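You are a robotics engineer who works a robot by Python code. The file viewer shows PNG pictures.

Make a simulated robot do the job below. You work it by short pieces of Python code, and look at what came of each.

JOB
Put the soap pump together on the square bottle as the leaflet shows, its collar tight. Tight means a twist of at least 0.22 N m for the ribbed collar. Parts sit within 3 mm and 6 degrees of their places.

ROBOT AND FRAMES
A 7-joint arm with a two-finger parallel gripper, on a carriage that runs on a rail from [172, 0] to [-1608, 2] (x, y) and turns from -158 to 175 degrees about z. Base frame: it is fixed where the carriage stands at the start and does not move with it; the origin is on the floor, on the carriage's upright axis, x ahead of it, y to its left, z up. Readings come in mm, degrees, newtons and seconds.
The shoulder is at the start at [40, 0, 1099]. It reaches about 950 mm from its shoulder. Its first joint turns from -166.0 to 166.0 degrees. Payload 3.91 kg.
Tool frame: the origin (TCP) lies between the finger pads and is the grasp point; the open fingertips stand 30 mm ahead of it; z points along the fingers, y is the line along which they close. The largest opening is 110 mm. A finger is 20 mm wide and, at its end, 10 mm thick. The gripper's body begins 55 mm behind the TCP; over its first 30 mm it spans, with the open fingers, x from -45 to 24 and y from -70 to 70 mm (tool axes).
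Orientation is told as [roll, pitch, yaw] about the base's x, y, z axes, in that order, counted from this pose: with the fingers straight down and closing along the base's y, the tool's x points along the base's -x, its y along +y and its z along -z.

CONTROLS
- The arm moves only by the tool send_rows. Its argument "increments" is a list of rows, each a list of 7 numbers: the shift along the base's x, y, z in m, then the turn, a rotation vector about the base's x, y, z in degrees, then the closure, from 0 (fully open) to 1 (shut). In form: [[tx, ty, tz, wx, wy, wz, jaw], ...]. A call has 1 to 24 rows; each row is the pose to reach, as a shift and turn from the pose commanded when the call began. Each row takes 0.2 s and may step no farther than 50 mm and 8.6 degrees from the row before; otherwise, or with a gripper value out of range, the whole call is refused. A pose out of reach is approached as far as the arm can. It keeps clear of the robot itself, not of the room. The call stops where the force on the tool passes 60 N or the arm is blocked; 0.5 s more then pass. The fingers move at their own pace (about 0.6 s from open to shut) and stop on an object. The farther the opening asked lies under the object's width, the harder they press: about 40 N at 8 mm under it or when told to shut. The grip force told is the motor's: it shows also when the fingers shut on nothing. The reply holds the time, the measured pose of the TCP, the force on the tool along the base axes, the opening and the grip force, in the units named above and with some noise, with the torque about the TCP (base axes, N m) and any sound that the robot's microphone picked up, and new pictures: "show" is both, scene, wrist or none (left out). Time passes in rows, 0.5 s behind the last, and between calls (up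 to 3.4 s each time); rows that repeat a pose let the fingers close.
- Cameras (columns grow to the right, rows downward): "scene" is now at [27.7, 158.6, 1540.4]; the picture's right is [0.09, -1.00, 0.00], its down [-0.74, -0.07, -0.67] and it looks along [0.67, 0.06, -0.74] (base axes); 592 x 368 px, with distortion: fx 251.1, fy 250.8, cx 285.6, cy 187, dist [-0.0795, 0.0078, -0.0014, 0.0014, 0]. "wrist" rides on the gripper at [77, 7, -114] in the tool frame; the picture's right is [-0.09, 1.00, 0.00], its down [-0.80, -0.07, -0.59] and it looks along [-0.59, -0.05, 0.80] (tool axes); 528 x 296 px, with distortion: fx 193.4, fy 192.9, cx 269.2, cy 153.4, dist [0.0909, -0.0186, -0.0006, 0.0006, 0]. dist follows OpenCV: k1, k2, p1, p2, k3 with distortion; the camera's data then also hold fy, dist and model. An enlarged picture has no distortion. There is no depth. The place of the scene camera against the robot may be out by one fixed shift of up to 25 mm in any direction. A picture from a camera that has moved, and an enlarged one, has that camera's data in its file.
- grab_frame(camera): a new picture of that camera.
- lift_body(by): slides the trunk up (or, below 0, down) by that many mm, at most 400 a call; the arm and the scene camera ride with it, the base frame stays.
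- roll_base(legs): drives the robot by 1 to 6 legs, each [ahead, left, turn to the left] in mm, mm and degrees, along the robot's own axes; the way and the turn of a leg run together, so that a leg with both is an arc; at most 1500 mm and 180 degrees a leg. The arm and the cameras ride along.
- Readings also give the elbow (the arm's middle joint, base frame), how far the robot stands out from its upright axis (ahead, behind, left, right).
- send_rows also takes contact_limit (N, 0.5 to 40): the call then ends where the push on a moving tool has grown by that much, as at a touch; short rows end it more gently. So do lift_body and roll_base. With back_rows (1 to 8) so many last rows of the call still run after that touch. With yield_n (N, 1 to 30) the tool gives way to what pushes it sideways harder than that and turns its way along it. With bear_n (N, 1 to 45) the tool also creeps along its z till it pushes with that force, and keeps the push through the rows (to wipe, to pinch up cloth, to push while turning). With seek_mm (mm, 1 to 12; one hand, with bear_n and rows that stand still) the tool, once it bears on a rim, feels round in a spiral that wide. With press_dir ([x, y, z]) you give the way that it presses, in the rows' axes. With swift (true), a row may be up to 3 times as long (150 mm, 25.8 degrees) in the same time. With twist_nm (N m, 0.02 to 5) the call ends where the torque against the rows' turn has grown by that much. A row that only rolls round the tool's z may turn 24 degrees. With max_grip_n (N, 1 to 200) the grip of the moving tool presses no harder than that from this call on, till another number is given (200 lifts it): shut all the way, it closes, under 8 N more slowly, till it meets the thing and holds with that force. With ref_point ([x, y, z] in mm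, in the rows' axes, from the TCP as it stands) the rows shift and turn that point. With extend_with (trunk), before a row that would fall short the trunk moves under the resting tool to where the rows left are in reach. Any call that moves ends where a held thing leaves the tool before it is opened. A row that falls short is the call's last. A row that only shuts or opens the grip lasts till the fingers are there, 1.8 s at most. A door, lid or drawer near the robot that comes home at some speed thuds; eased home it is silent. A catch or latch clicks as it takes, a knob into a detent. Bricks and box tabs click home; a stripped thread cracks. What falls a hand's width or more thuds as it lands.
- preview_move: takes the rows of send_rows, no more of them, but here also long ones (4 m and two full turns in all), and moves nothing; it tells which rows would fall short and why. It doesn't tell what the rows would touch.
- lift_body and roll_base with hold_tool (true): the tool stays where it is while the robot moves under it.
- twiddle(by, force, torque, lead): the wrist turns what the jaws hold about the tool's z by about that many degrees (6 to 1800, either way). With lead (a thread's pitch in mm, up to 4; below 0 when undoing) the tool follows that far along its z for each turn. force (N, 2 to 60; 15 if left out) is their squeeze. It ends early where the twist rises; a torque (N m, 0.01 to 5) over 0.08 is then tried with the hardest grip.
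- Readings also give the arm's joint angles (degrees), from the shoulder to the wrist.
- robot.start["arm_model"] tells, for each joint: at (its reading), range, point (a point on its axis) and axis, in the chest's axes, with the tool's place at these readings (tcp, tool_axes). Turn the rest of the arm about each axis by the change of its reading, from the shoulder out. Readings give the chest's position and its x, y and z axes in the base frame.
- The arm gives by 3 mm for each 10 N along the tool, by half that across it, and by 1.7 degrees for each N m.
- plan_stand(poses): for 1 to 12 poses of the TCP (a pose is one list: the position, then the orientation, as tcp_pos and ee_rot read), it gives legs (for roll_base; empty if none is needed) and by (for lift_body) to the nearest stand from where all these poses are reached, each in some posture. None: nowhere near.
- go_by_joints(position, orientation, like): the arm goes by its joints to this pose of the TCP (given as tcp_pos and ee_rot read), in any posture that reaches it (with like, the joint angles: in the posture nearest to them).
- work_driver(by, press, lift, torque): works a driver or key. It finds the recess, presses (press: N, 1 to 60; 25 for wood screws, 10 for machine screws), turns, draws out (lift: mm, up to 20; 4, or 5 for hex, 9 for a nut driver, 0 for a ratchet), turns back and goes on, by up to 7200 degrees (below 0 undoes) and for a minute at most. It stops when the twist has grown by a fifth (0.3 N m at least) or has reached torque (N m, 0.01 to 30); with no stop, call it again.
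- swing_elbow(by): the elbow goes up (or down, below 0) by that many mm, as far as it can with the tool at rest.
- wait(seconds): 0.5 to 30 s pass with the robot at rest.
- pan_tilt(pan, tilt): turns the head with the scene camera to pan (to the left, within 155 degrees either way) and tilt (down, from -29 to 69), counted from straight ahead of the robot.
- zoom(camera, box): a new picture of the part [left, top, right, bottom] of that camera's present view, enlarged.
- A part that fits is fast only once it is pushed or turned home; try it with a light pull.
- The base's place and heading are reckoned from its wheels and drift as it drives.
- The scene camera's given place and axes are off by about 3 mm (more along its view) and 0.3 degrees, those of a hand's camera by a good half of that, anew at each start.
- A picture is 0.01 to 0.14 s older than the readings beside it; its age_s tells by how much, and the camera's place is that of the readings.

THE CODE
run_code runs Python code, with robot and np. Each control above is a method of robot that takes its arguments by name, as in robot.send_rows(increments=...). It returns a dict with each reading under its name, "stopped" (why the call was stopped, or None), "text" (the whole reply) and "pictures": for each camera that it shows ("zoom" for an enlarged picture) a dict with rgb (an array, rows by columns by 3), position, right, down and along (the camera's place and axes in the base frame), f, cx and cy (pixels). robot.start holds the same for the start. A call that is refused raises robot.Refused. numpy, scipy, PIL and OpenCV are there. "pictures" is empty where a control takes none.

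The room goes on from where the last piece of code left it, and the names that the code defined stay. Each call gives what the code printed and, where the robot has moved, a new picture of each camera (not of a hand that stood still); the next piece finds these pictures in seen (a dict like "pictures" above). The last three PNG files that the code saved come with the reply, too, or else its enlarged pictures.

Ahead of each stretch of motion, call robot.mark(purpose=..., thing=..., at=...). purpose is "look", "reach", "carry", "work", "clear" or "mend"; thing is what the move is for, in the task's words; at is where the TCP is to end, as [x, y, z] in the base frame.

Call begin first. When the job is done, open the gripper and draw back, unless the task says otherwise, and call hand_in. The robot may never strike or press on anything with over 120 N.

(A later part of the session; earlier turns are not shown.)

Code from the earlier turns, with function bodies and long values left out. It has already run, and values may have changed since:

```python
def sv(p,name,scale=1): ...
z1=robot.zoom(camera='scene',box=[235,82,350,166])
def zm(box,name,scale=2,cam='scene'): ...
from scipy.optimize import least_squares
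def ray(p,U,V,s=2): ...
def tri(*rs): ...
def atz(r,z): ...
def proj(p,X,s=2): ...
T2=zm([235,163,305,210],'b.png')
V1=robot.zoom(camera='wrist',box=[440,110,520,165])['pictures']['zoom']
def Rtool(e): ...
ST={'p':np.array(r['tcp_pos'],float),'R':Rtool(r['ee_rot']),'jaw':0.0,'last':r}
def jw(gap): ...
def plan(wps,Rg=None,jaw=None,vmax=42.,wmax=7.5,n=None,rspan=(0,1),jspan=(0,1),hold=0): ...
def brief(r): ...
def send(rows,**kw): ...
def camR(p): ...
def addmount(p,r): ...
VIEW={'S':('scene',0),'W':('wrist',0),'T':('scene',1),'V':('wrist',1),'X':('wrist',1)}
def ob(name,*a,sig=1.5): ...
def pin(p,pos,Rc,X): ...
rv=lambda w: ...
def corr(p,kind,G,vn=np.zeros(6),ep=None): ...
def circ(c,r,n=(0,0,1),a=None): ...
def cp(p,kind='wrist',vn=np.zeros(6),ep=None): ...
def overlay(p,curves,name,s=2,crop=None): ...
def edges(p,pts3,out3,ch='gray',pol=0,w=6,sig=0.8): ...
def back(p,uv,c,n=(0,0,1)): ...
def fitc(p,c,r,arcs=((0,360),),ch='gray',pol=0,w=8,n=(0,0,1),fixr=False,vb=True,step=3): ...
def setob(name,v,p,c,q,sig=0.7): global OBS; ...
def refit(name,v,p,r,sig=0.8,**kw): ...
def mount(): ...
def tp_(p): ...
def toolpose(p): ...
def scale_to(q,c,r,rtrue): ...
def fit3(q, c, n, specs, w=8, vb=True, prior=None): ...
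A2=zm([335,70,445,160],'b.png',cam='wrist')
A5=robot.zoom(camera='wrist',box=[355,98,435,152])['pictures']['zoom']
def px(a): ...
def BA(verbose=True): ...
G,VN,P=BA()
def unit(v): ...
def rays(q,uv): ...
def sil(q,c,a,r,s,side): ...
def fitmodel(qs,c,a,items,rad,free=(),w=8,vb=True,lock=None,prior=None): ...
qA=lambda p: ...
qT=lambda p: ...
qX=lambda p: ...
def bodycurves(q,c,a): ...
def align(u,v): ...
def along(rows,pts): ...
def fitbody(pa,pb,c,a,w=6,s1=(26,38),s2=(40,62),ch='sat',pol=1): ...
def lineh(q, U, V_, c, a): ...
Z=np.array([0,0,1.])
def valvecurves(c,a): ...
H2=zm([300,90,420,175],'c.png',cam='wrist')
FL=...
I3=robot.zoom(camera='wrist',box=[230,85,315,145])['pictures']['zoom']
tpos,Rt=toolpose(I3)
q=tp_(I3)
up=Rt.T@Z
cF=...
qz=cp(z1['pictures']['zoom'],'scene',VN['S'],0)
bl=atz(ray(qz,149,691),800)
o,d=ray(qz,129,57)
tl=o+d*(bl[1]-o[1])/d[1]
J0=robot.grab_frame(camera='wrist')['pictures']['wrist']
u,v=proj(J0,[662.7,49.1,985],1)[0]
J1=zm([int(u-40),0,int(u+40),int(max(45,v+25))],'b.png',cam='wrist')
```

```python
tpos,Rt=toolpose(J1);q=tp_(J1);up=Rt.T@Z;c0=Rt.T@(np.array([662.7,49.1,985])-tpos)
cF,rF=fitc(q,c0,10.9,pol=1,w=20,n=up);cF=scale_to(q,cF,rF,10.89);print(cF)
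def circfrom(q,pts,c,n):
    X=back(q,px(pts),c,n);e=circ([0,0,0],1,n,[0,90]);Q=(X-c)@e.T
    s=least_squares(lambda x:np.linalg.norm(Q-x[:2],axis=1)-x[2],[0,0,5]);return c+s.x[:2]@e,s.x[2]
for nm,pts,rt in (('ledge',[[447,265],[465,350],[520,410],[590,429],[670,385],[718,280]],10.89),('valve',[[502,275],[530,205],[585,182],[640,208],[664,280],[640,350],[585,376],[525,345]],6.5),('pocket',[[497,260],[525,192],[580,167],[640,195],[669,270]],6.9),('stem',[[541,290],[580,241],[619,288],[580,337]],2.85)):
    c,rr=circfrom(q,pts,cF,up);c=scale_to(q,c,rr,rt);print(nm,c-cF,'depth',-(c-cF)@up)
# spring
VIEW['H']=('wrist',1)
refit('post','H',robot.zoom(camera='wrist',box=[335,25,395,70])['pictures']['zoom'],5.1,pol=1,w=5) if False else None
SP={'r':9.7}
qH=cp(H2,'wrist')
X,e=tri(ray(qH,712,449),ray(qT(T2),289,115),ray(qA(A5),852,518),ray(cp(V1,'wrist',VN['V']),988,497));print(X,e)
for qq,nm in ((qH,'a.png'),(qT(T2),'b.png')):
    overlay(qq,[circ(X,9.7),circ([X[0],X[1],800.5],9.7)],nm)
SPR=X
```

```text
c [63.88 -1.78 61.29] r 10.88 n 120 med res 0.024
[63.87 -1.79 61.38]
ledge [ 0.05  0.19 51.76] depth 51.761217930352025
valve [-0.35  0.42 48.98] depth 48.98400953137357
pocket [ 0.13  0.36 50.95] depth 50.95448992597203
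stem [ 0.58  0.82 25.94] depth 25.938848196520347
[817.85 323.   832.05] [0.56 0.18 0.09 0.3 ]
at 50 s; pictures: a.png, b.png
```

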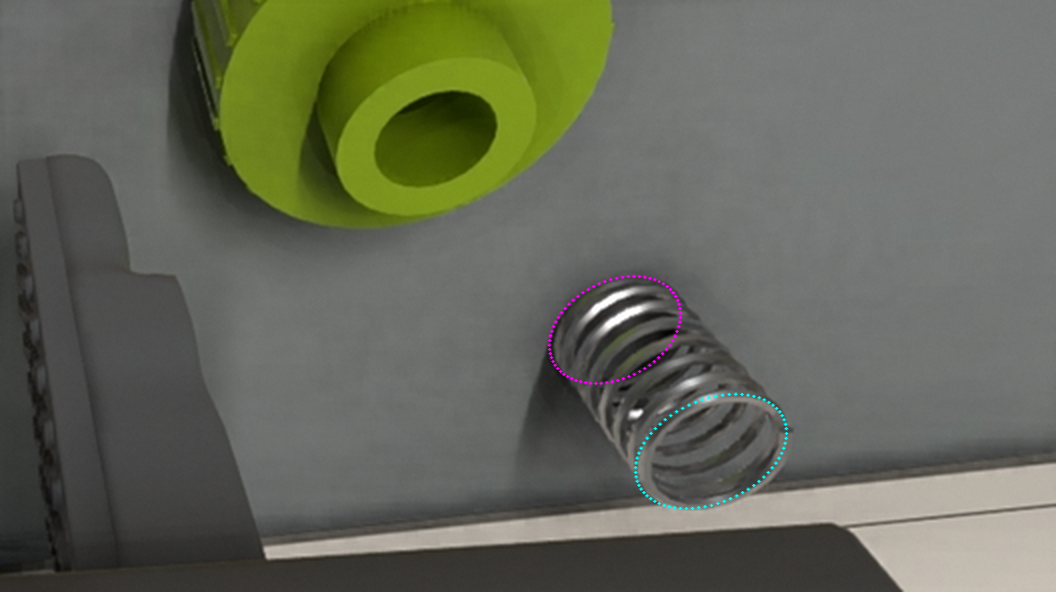

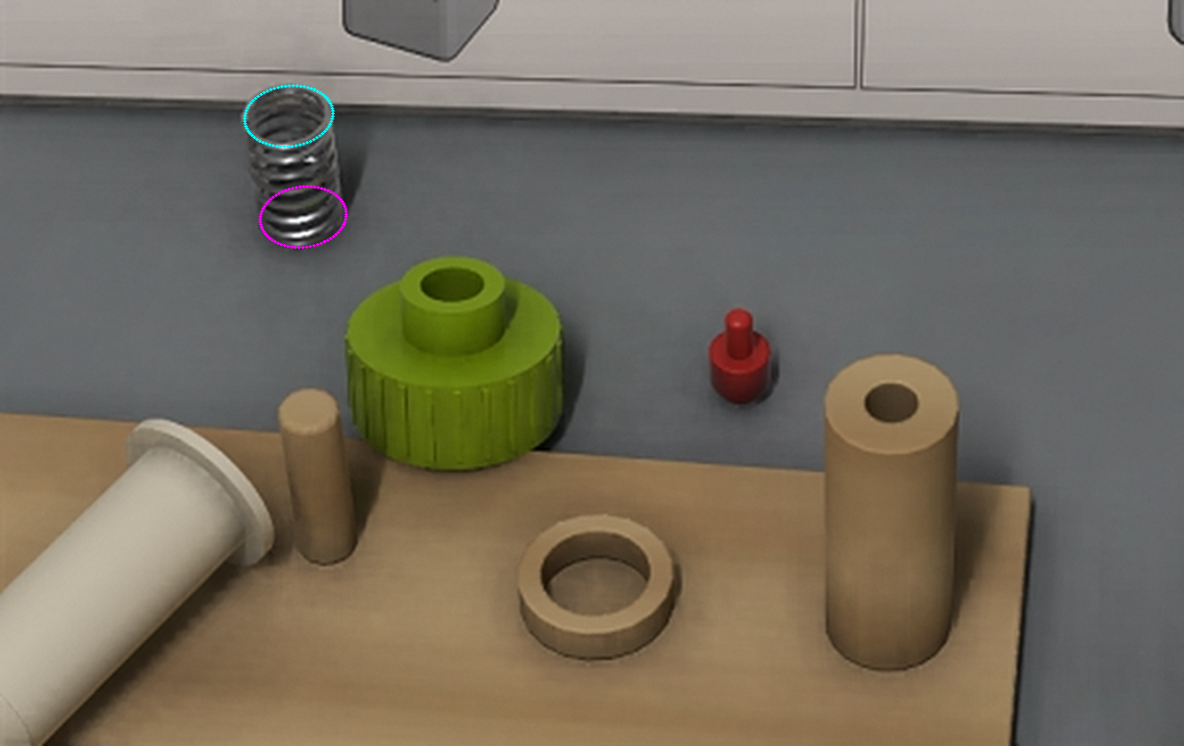

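```python
robot.mark(purpose='reach',thing='spring',at=[817.9,323,852])
rows=plan([[770,190,1040],[817.9,323,1000],[817.9,323,874]],vmax=38)
print(robot.preview_move(increments=rows)['text'])
r=send(rows)
K1=zm([235,85,315,145],'b.png',cam='wrist');tpos,Rt=toolpose(K1);print(tpos)
q=tp_(K1);up=Rt.T@Z;c0=Rt.T@(SPR-tpos);print(c0)
overlay(q,[circ(c0,9.5,up),circ(c0-31.5*up,9.5,up)],'a.png')
K2=zm([165,25,270,115],'c.png',cam='wrist')
```

```text
every row is in reach
{'stopped': None, 'time_s': 52.9, 'tcp_pos': [818.3, 323.9, 873.5], 'ee_rot': [-0.1, 0.4, 0.0], 'force': [0.4, 0.0, -1.0], 'ft_torque': [0.03, 0.02, -0.03], 'finger_gap': 33.9, 'grip_force': 0.1, 'joint angles': [-20.8, 58.7, 16.1, 52.5, -14.4, 70.7, 34.4], 'elbow': [523.0, 131.7, 1166.4]}
["joints allow a turn about the tool's z of: [150.0, -220.0]"]
cmd [817.9 323.  874. ]
[818.24 322.8  877.01]
[ 0.32  0.39 44.96]
at 53 s; pictures: scene, wrist, b.png, a.png, c.png
```

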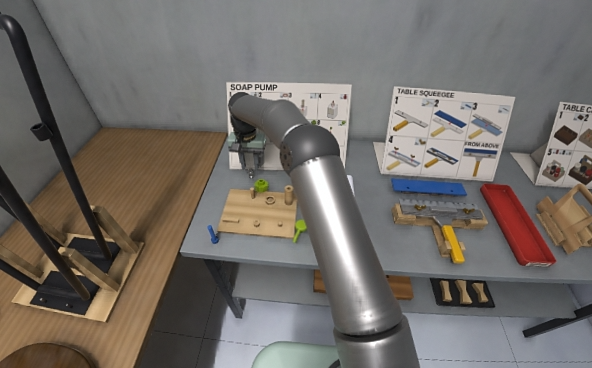

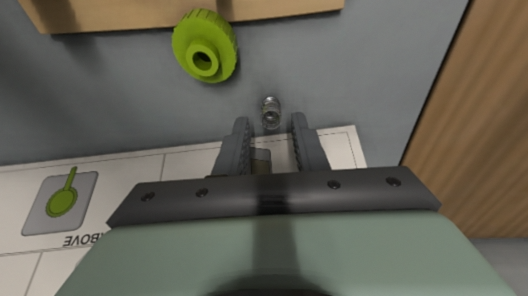

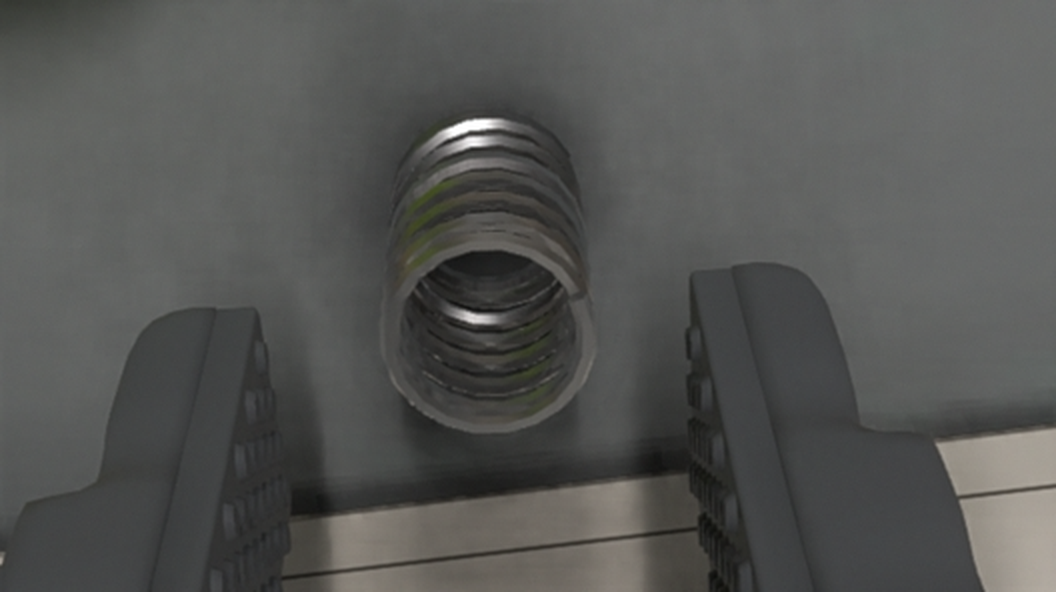

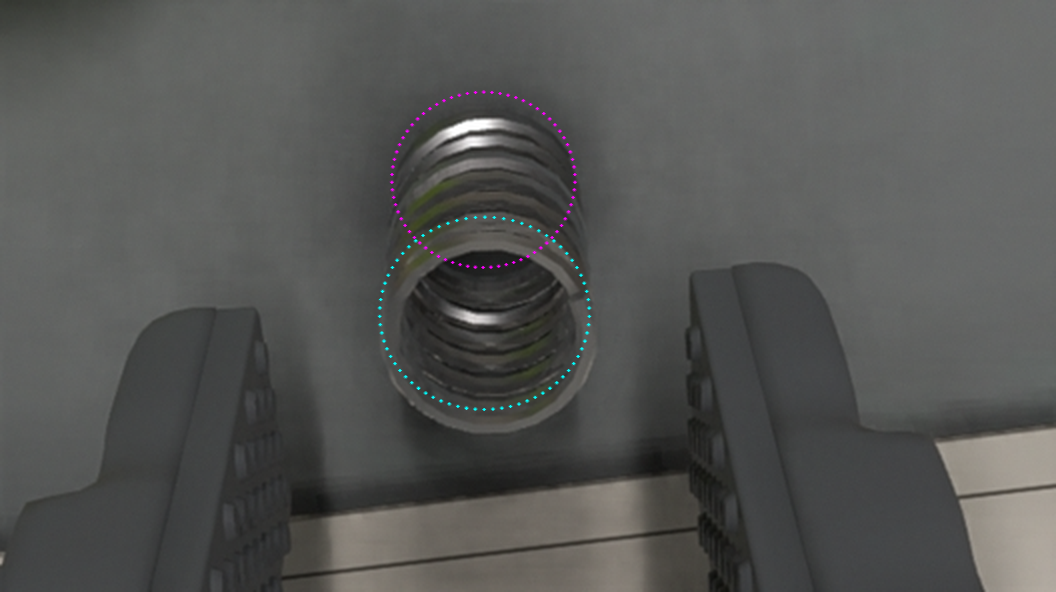

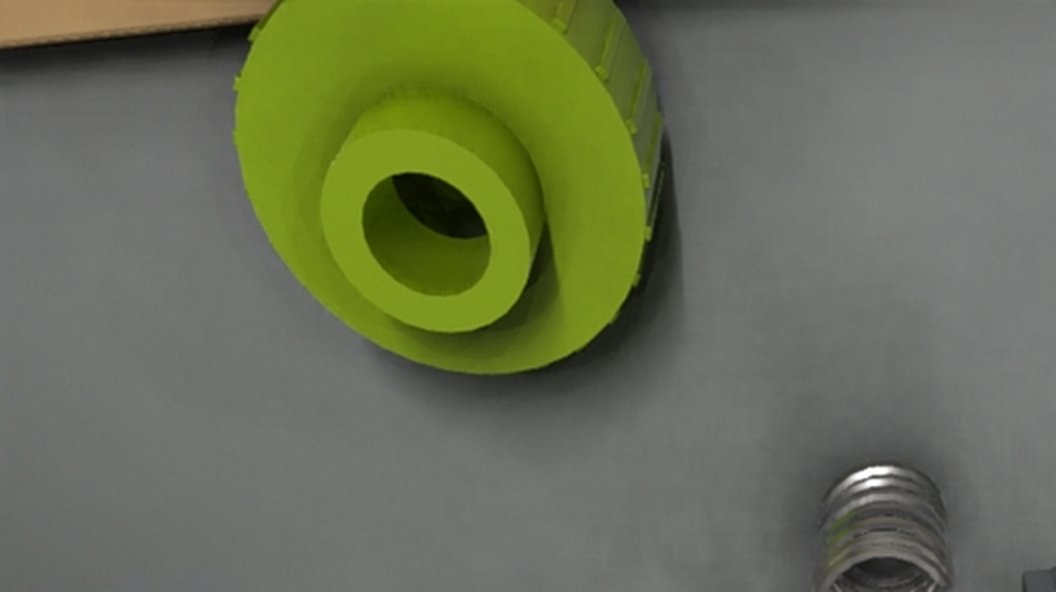

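```python
c,rr=circfrom(q,[[380,330],[400,392],[490,433],[570,400],[597,335]],np.array([0,0,42.]),up);print(c,rr)
dp=Rt@(c-np.array([0,0,20.]));print(dp)
r=send(plan([ST['p']+dp*[1,1,0.3],ST['p']+dp],jaw=jw(29),vmax=10))
K3=zm([235,95,315,155],'a.png',cam='wrist');q=tp_(K3);overlay(q,[circ([0,0,20],9.5,up),circ([0,0,51.5],9.5,up)],'a.png')
r=send([[0,0,0,0,0,0,jw(12)]],max_grip_n=8)
K4=zm([235,95,315,155],'b.png',cam='wrist');q=tp_(K4);overlay(q,[circ([0,0,20],9.5,up),circ([0,0,51.5],9.5,up)],'c.png')
```

```text
[-0.41  0.71 42.  ] 9.728262394631528
[  0.38   0.62 -22.  ]
{'stopped': None, 'time_s': 54.0, 'tcp_pos': [818.5, 324.6, 853.8], 'ee_rot': [-0.1, 0.4, 0.0], 'force': [0.1, -0.4, -0.3], 'ft_torque': [0.0, 0.0, 0.0], 'finger_gap': 30.1, 'grip_force': 0.0, 'joint angles': [-20.9, 60.2, 15.7, 53.0, -14.6, 68.7, 34.5], 'elbow': [524.9, 137.3, 1159.2]}
["joints allow a turn about the tool's z of: [150.0, -220.0]"]
cmd [818.28 323.62 852.  ]
{'stopped': None, 'time_s': 55.3, 'tcp_pos': [818.5, 324.6, 853.7], 'ee_rot': [-0.1, 0.4, 0.0], 'force': [-0.4, -0.7, -0.1], 'ft_torque': [0.0, -0.01, 0.02], 'finger_gap': 18.5, 'grip_force': 10.9, 'joint angles': [-20.9, 60.2, 15.7, 53.1, -14.6, 68.6, 34.5], 'elbow': [524.9, 137.3, 1159.2]}
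['mean force: [-0.07, -0.01, -0.15]', "joints allow a turn about the tool's z of: [150.0, -220.0]"]
cmd [818.28 323.62 852.  ]
at 55 s; pictures: scene, wrist, a.png, b.png, c.png
```

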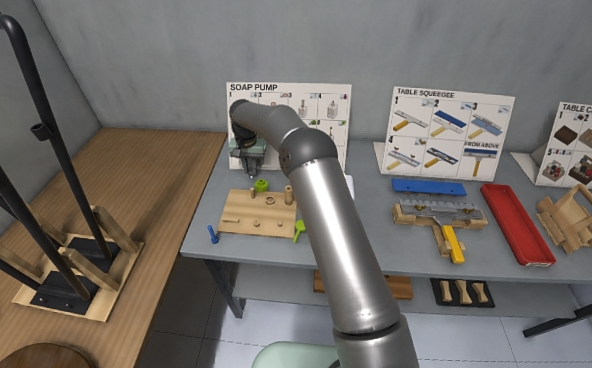

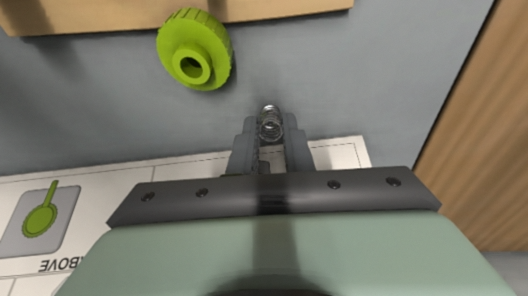

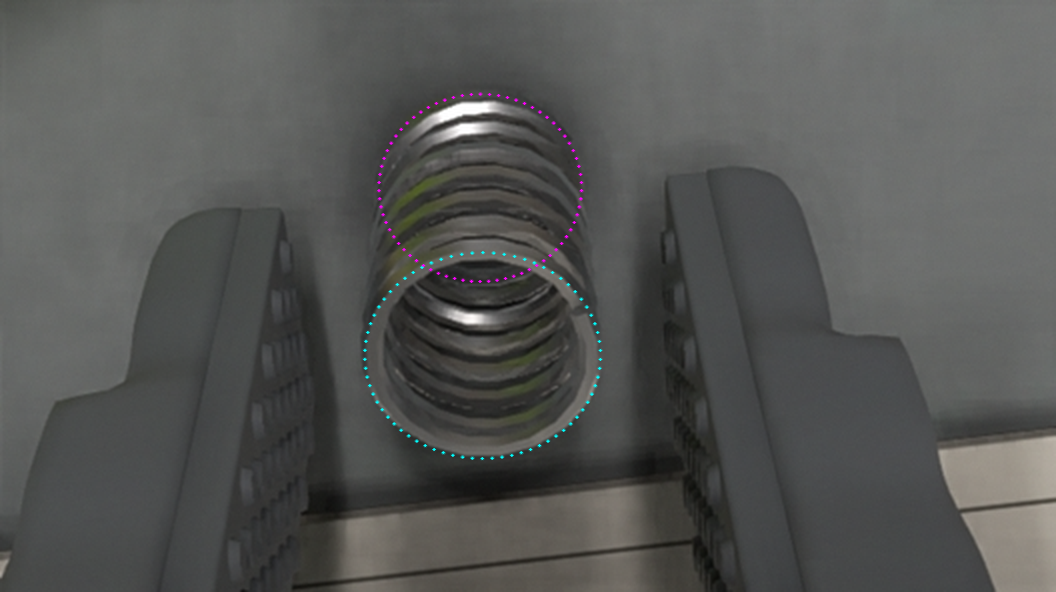

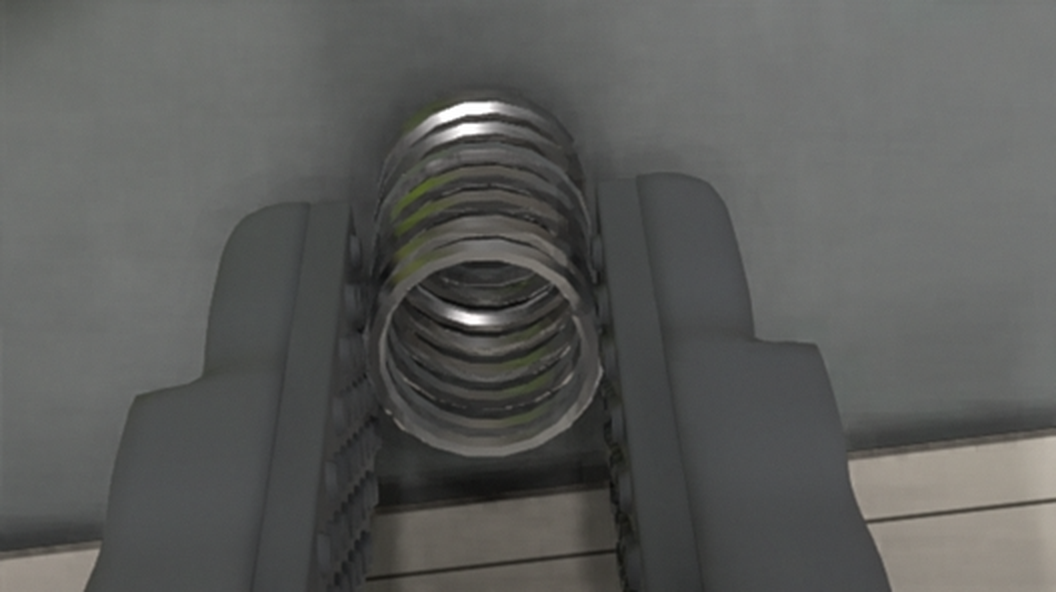

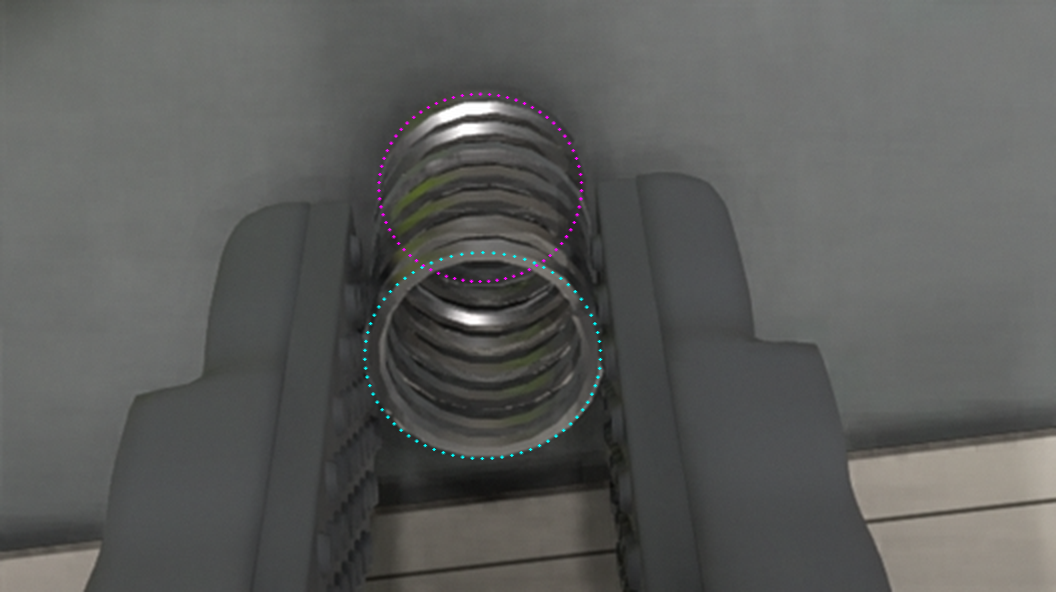

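```python
robot.mark(purpose='carry',thing='spring into the pump body',at=[662.8,49,1017])
rows=plan([[818.3,323.6,1020],[760,230,1120],[662.8,49,1120],[662.9,48.8,1053]],vmax=38)
along(rows,[[0,0,52]])
r=send(rows)
def bore(zexp,name='a.png',ri=((80,280),),ro=((75,110),(250,290)),w=12,box=[230,75,315,135]):
    p=robot.zoom(camera='wrist',box=box)['pictures']['zoom'];tpos,Rt=toolpose(p);q=tp_(p);up=Rt.T@Z
    it=[('circ',0,'ro',0,ro,'rb',-1)]+([('circ',0,'ri',0,ri,'gray',1)] if ri else [])
    cF,aF,_=fitmodel([q],[0,0,zexp],up,it,FL,w=w,prior=lambda c,a,R:(a-up)*200)
    return p,q,Rt,up,cF
L1,q,Rt,up,cF=bore(68,ri=((110,250),))
overlay(q,[circ(cF,18.5,up),circ(cF,FL['ri'],up),circ([0,0,20],9.5,up),circ([0,0,51.5],9.5,up)],'a.png')
L2=zm([322,150,358,190],'b.png')
```

```text
[818. 324. 804.] 0.0
[818. 323. 818.] 0.0
[817. 322. 839.] 0.0
[814. 317. 870.] 0.0
[808. 307. 905.] 0.0
[799. 292. 938.] 0.0
[787. 272. 967.] 0.0
[774. 248. 992.] 0.0
[ 758.  220. 1012.] 0.0
[ 741.  191. 1027.] 0.0
[ 723.  159. 1037.] 0.0
[ 705.  127. 1042.] 0.0
[ 688.   94. 1040.] 0.0
[ 674.   69. 1031.] 0.0
[ 665.   54. 1017.] 0.0
[ 663.   49. 1005.] 0.0
[ 663.   49. 1001.] 0.0
{'stopped': None, 'time_s': 59.2, 'tcp_pos': [660.7, 49.2, 1052.6], 'ee_rot': [-0.1, 0.4, 0.0], 'force': [0.1, -0.1, 0.1], 'ft_torque': [0.04, -0.01, 0.02], 'finger_gap': 18.5, 'grip_force': 10.7, 'joint angles': [8.1, 11.9, 16.2, 101.6, -3.6, 67.3, 9.4], 'elbow': [321.4, -7.3, 1361.4]}
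["joints allow a turn about the tool's z of: [170.0, -190.0]"]
cmd [ 662.9   48.8 1053. ]
  c [-1.07  0.82 67.9 ] a [0.004, -0.0032, -1.0] {} res [0.04, 0.11, 0.04]
at 59 s; pictures: scene, wrist, a.png, b.png
```

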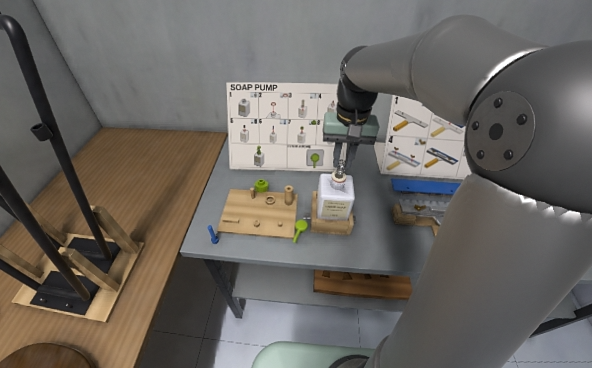

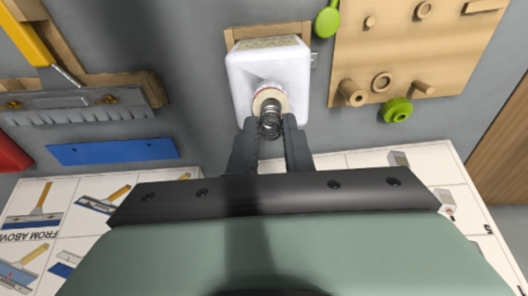

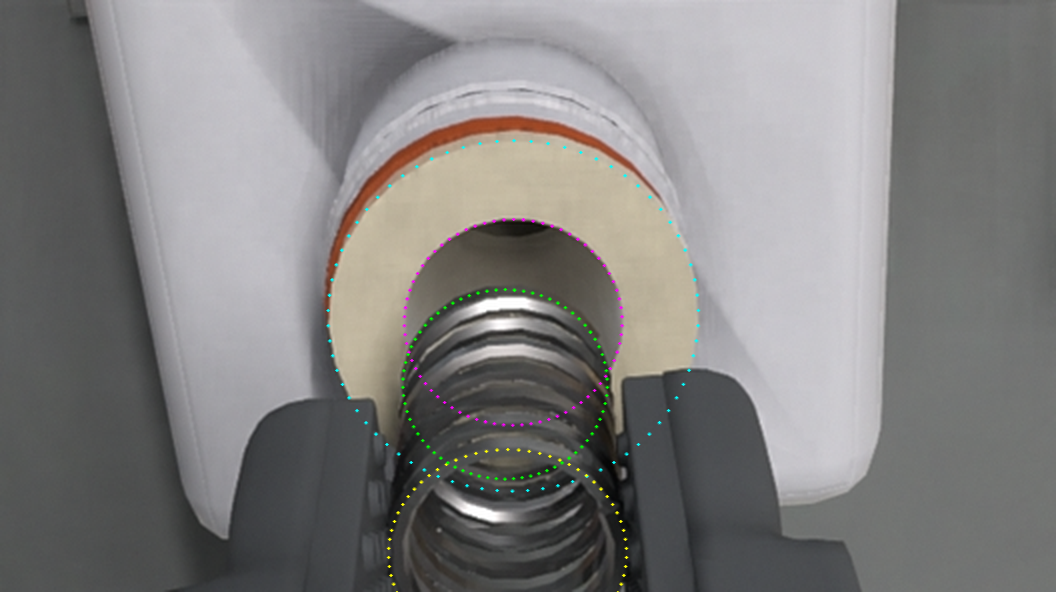

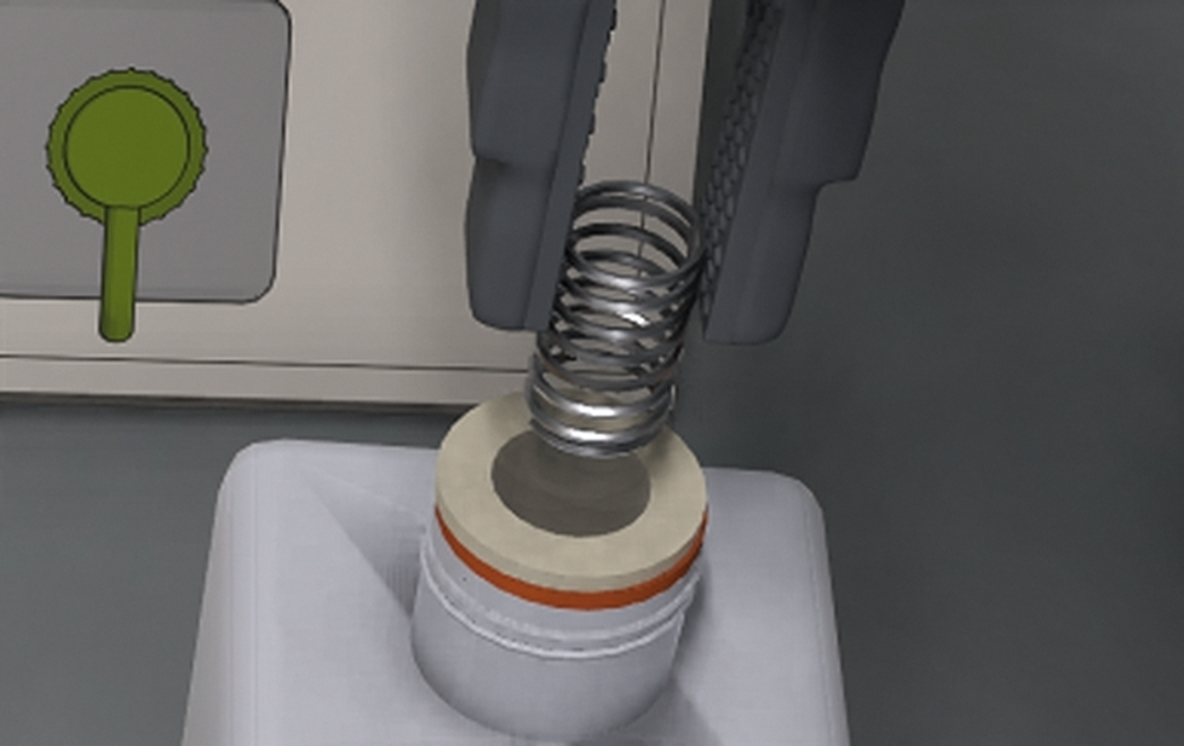

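```python
d=Rt@(cF-np.array([0,0.1,52]));print(d);j=ST['jaw']
rows=[[d[0]/1000*min(1,i/2),d[1]/1000*min(1,i/2),-z/1000,0,0,0,j] for i,z in enumerate([3,8,12.5,16.5,20.5,25,30,34,36],1)]
r=send(rows,contact_limit=3)
L3=zm([230,85,315,150],'a.png',cam='wrist');L4=zm([322,150,358,190],'b.png')
```

```text
[  1.01   0.67 -15.9 ]
{'stopped': "stopped in row 5: the force on the tool changed by as much as was asked; the commanded pose now lies on the row's line, as far along as the tool got", 'time_s': 60.7, 'tcp_pos': [663.8, 51.3, 1037.5], 'ee_rot': [-0.1, 0.4, 0.0], 'force': [0.0, 0.9, -0.8], 'ft_torque': [0.0, 0.01, 0.0], 'finger_gap': 18.4, 'grip_force': 10.5, 'joint angles': [7.8, 12.9, 16.2, 102.7, -4.0, 65.2, 9.8], 'elbow': [326.8, -5.9, 1364.4]}
["joints allow a turn about the tool's z of: [170.0, -190.0]", "stopped in row 5: the force on the tool changed by as much as was asked; the commanded pose now lies on the row's line, as far along as the tool got"]
cmd [ 663.8   51.3 1037.5]
at 61 s; pictures: scene, wrist, a.png, b.png
```

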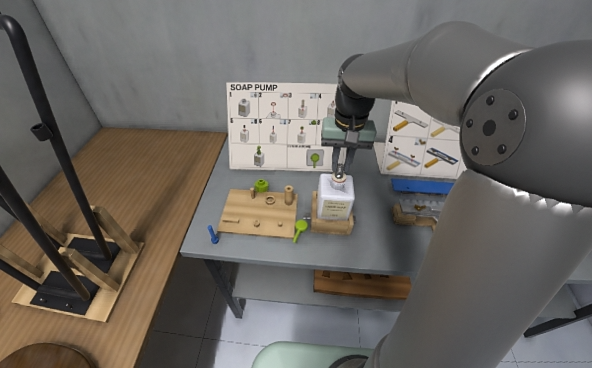

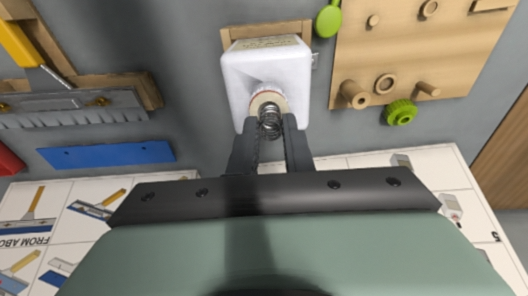

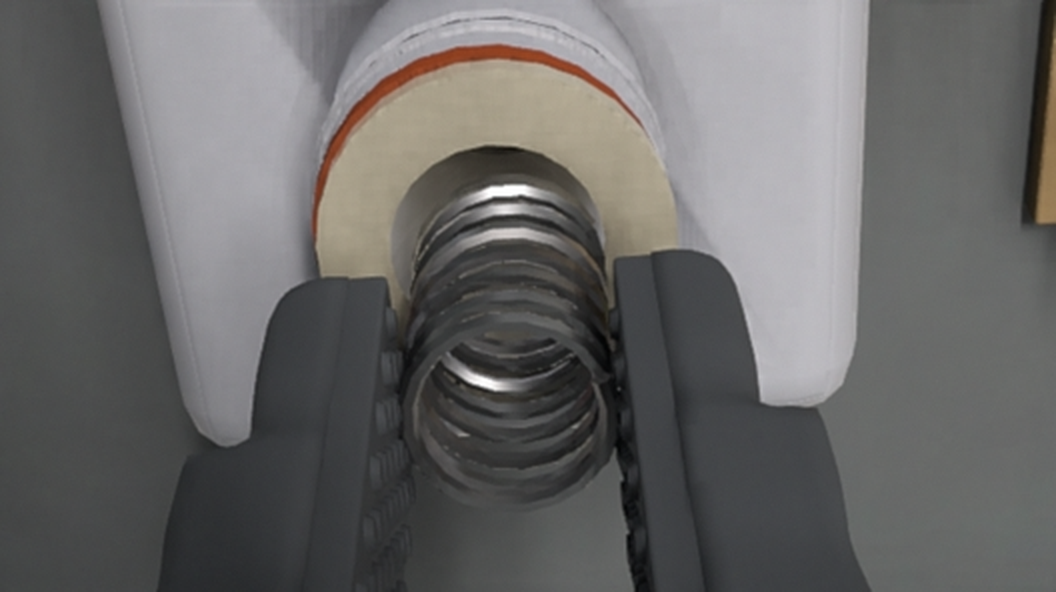

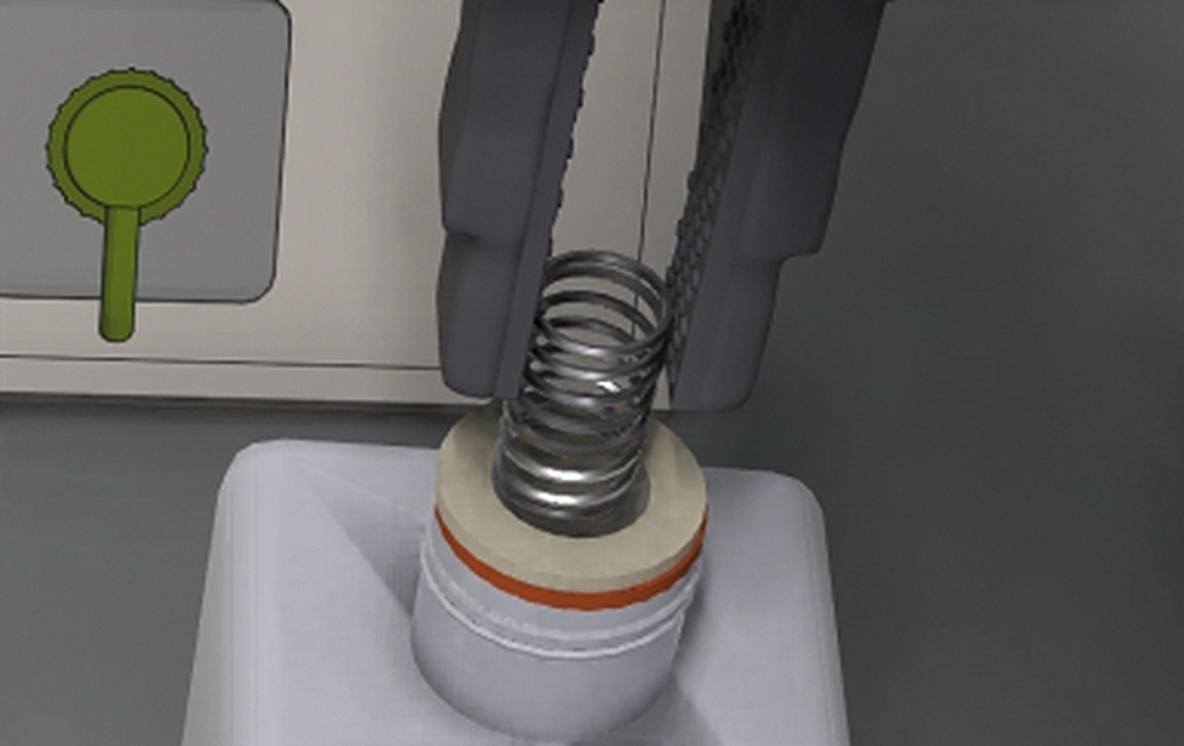

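```python
L5,q,Rt,up,cF=bore(52.5,ri=((110,250),),ro=((80,120),(240,280)),w=20)
overlay(q,[circ(cF,18.5,up),circ(cF,FL['ri'],up),circ([0,0,20],9.5,up),circ([0,0,51.5],9.5,up)],'a.png')
qs_=qT(L4);cS,rS=fitc(qs_,[662.7,49.1,985.1],18.4,arcs=((-110,-50),(50,110)),ch='rb',pol=-1,fixr=True)
o=np.array([662.7,49.1,985.1])-Rt@cF
overlay(qs_,[circ(o+Rt@[0,0,20],9.5),circ(o+Rt@[0,0,51.5],9.5),circ(cS,10.9)],'b.png')
```

```text
c [ 2.39 -0.09 37.87] a [0.0025, -0.0034, -1.0] {} res [0.27, 0.2, 0.18]
  c [662.38  49.11 985.1 ] r 18.40 n 39 med res 0.061
at 61 s; pictures: a.png, b.png
```

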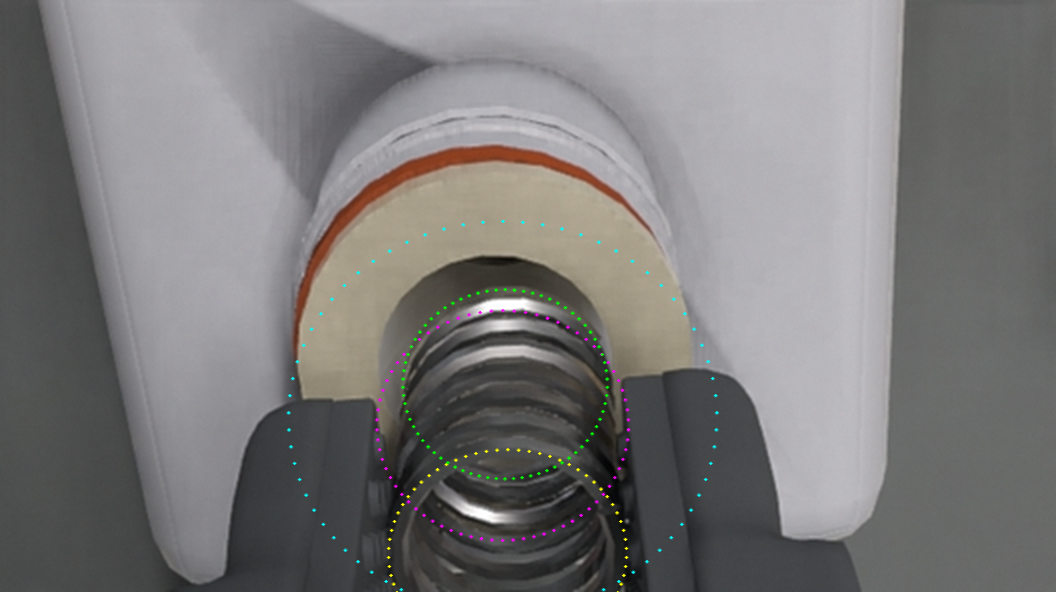

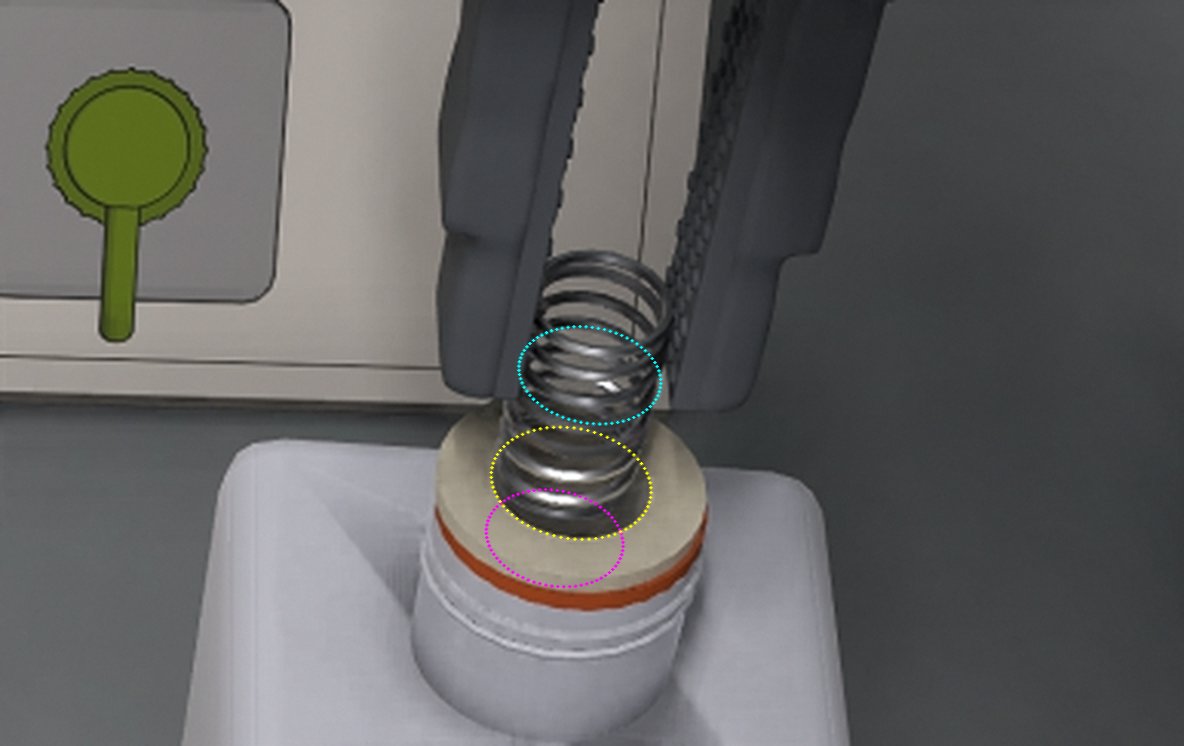

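```python
def bore(c0,ri=((110,250),),ro=((80,120),(240,280)),w=6,box=[230,75,315,135],p=None):
    if p is None: p=robot.zoom(camera='wrist',box=box)['pictures']['zoom']
    tpos,Rt=toolpose(p);q=tp_(p);up=Rt.T@Z
    it=[('circ',0,'ro',0,ro,'rb',-1)]+([('circ',0,'ri',0,ri,'rb',1)] if ri else [])
    cF,aF,_=fitmodel([q],c0,up,it,FL,w=w,prior=lambda c,a,R:(a-up)*200)
    return p,q,Rt,up,cF
L5,q,Rt,up,cF=bore([1.5,-1,52.5],p=L5)
overlay(q,[circ(cF,18.5,up),circ(cF,FL['ri'],up),circ([0,0,20],9.5,up),circ([0,0,51.5],9.5,up)],'a.png')
o=np.array([662.6,49.1,985.1])-Rt@cF
overlay(qs_,[circ(o+Rt@[0,0,20],9.5),circ(o+Rt@[0,0,51.5],9.5),circ(cS,10.9)],'b.png')
```

```text
c [ 1.42 -0.87 52.65] a [0.0025, -0.0034, -1.0] {} res [0.12, 0.3, 0.03]
at 61 s; pictures: a.png, b.png
```

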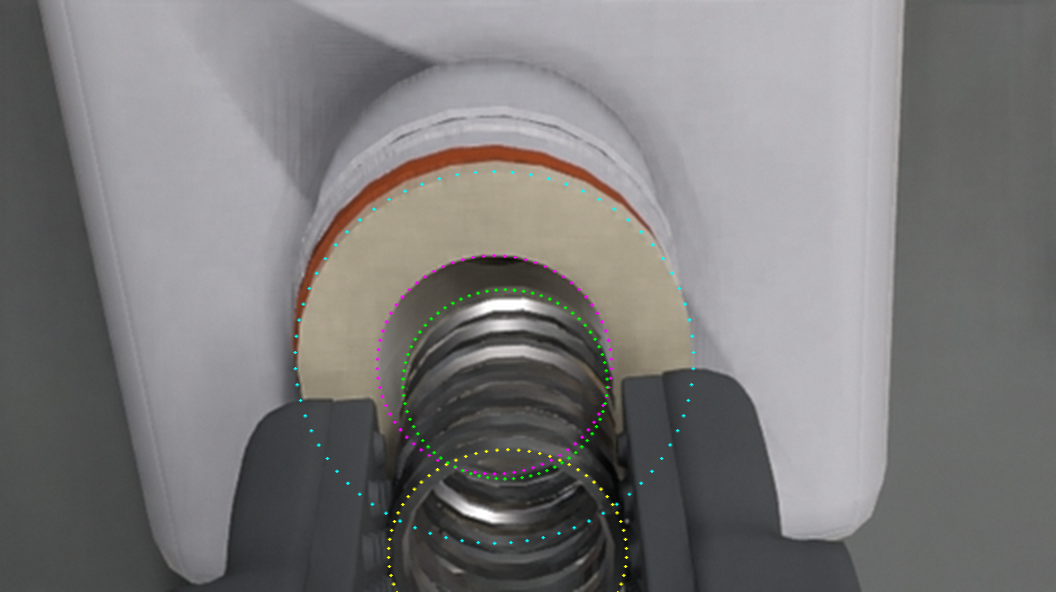

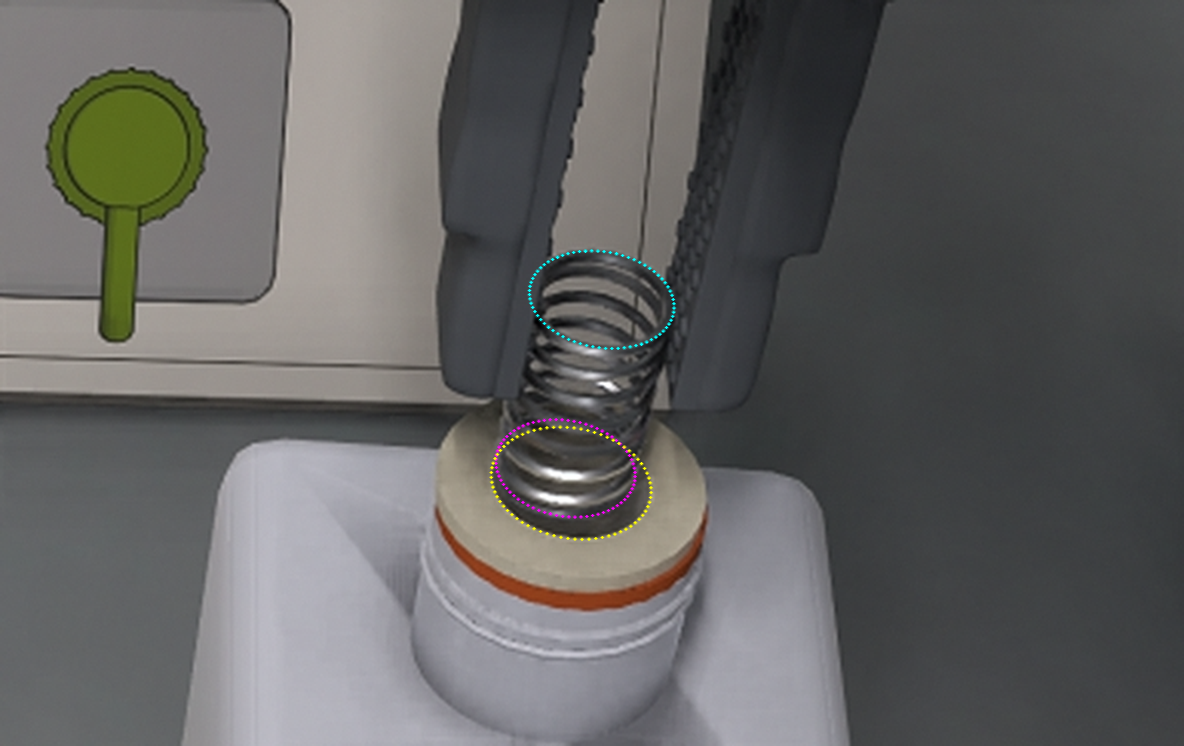

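```python
j=ST['jaw']
rows=[[-0.0012,-0.0009,-z/1000,0,0,0,j] for z in [0,1,3,7,12,16.5,19.5,21]]
r=send(rows,contact_limit=3)
L3=zm([230,85,315,150],'a.png',cam='wrist');L4=zm([322,150,358,190],'b.png')
```

```text
{'stopped': None, 'time_s': 62.5, 'tcp_pos': [662.9, 49.7, 1019.7], 'ee_rot': [-0.1, 0.4, 0.0], 'force': [-0.1, 0.3, 0.2], 'ft_torque': [-0.02, 0.0, 0.01], 'finger_gap': 18.4, 'grip_force': 10.4, 'joint angles': [7.7, 13.7, 15.9, 104.7, -4.3, 62.4, 9.9], 'elbow': [330.9, -7.8, 1359.2]}
["joints allow a turn about the tool's z of: [170.0, -230.0]"]
cmd [ 662.6   50.4 1016.5]
at 62 s; pictures: scene, wrist, a.png, b.png
```

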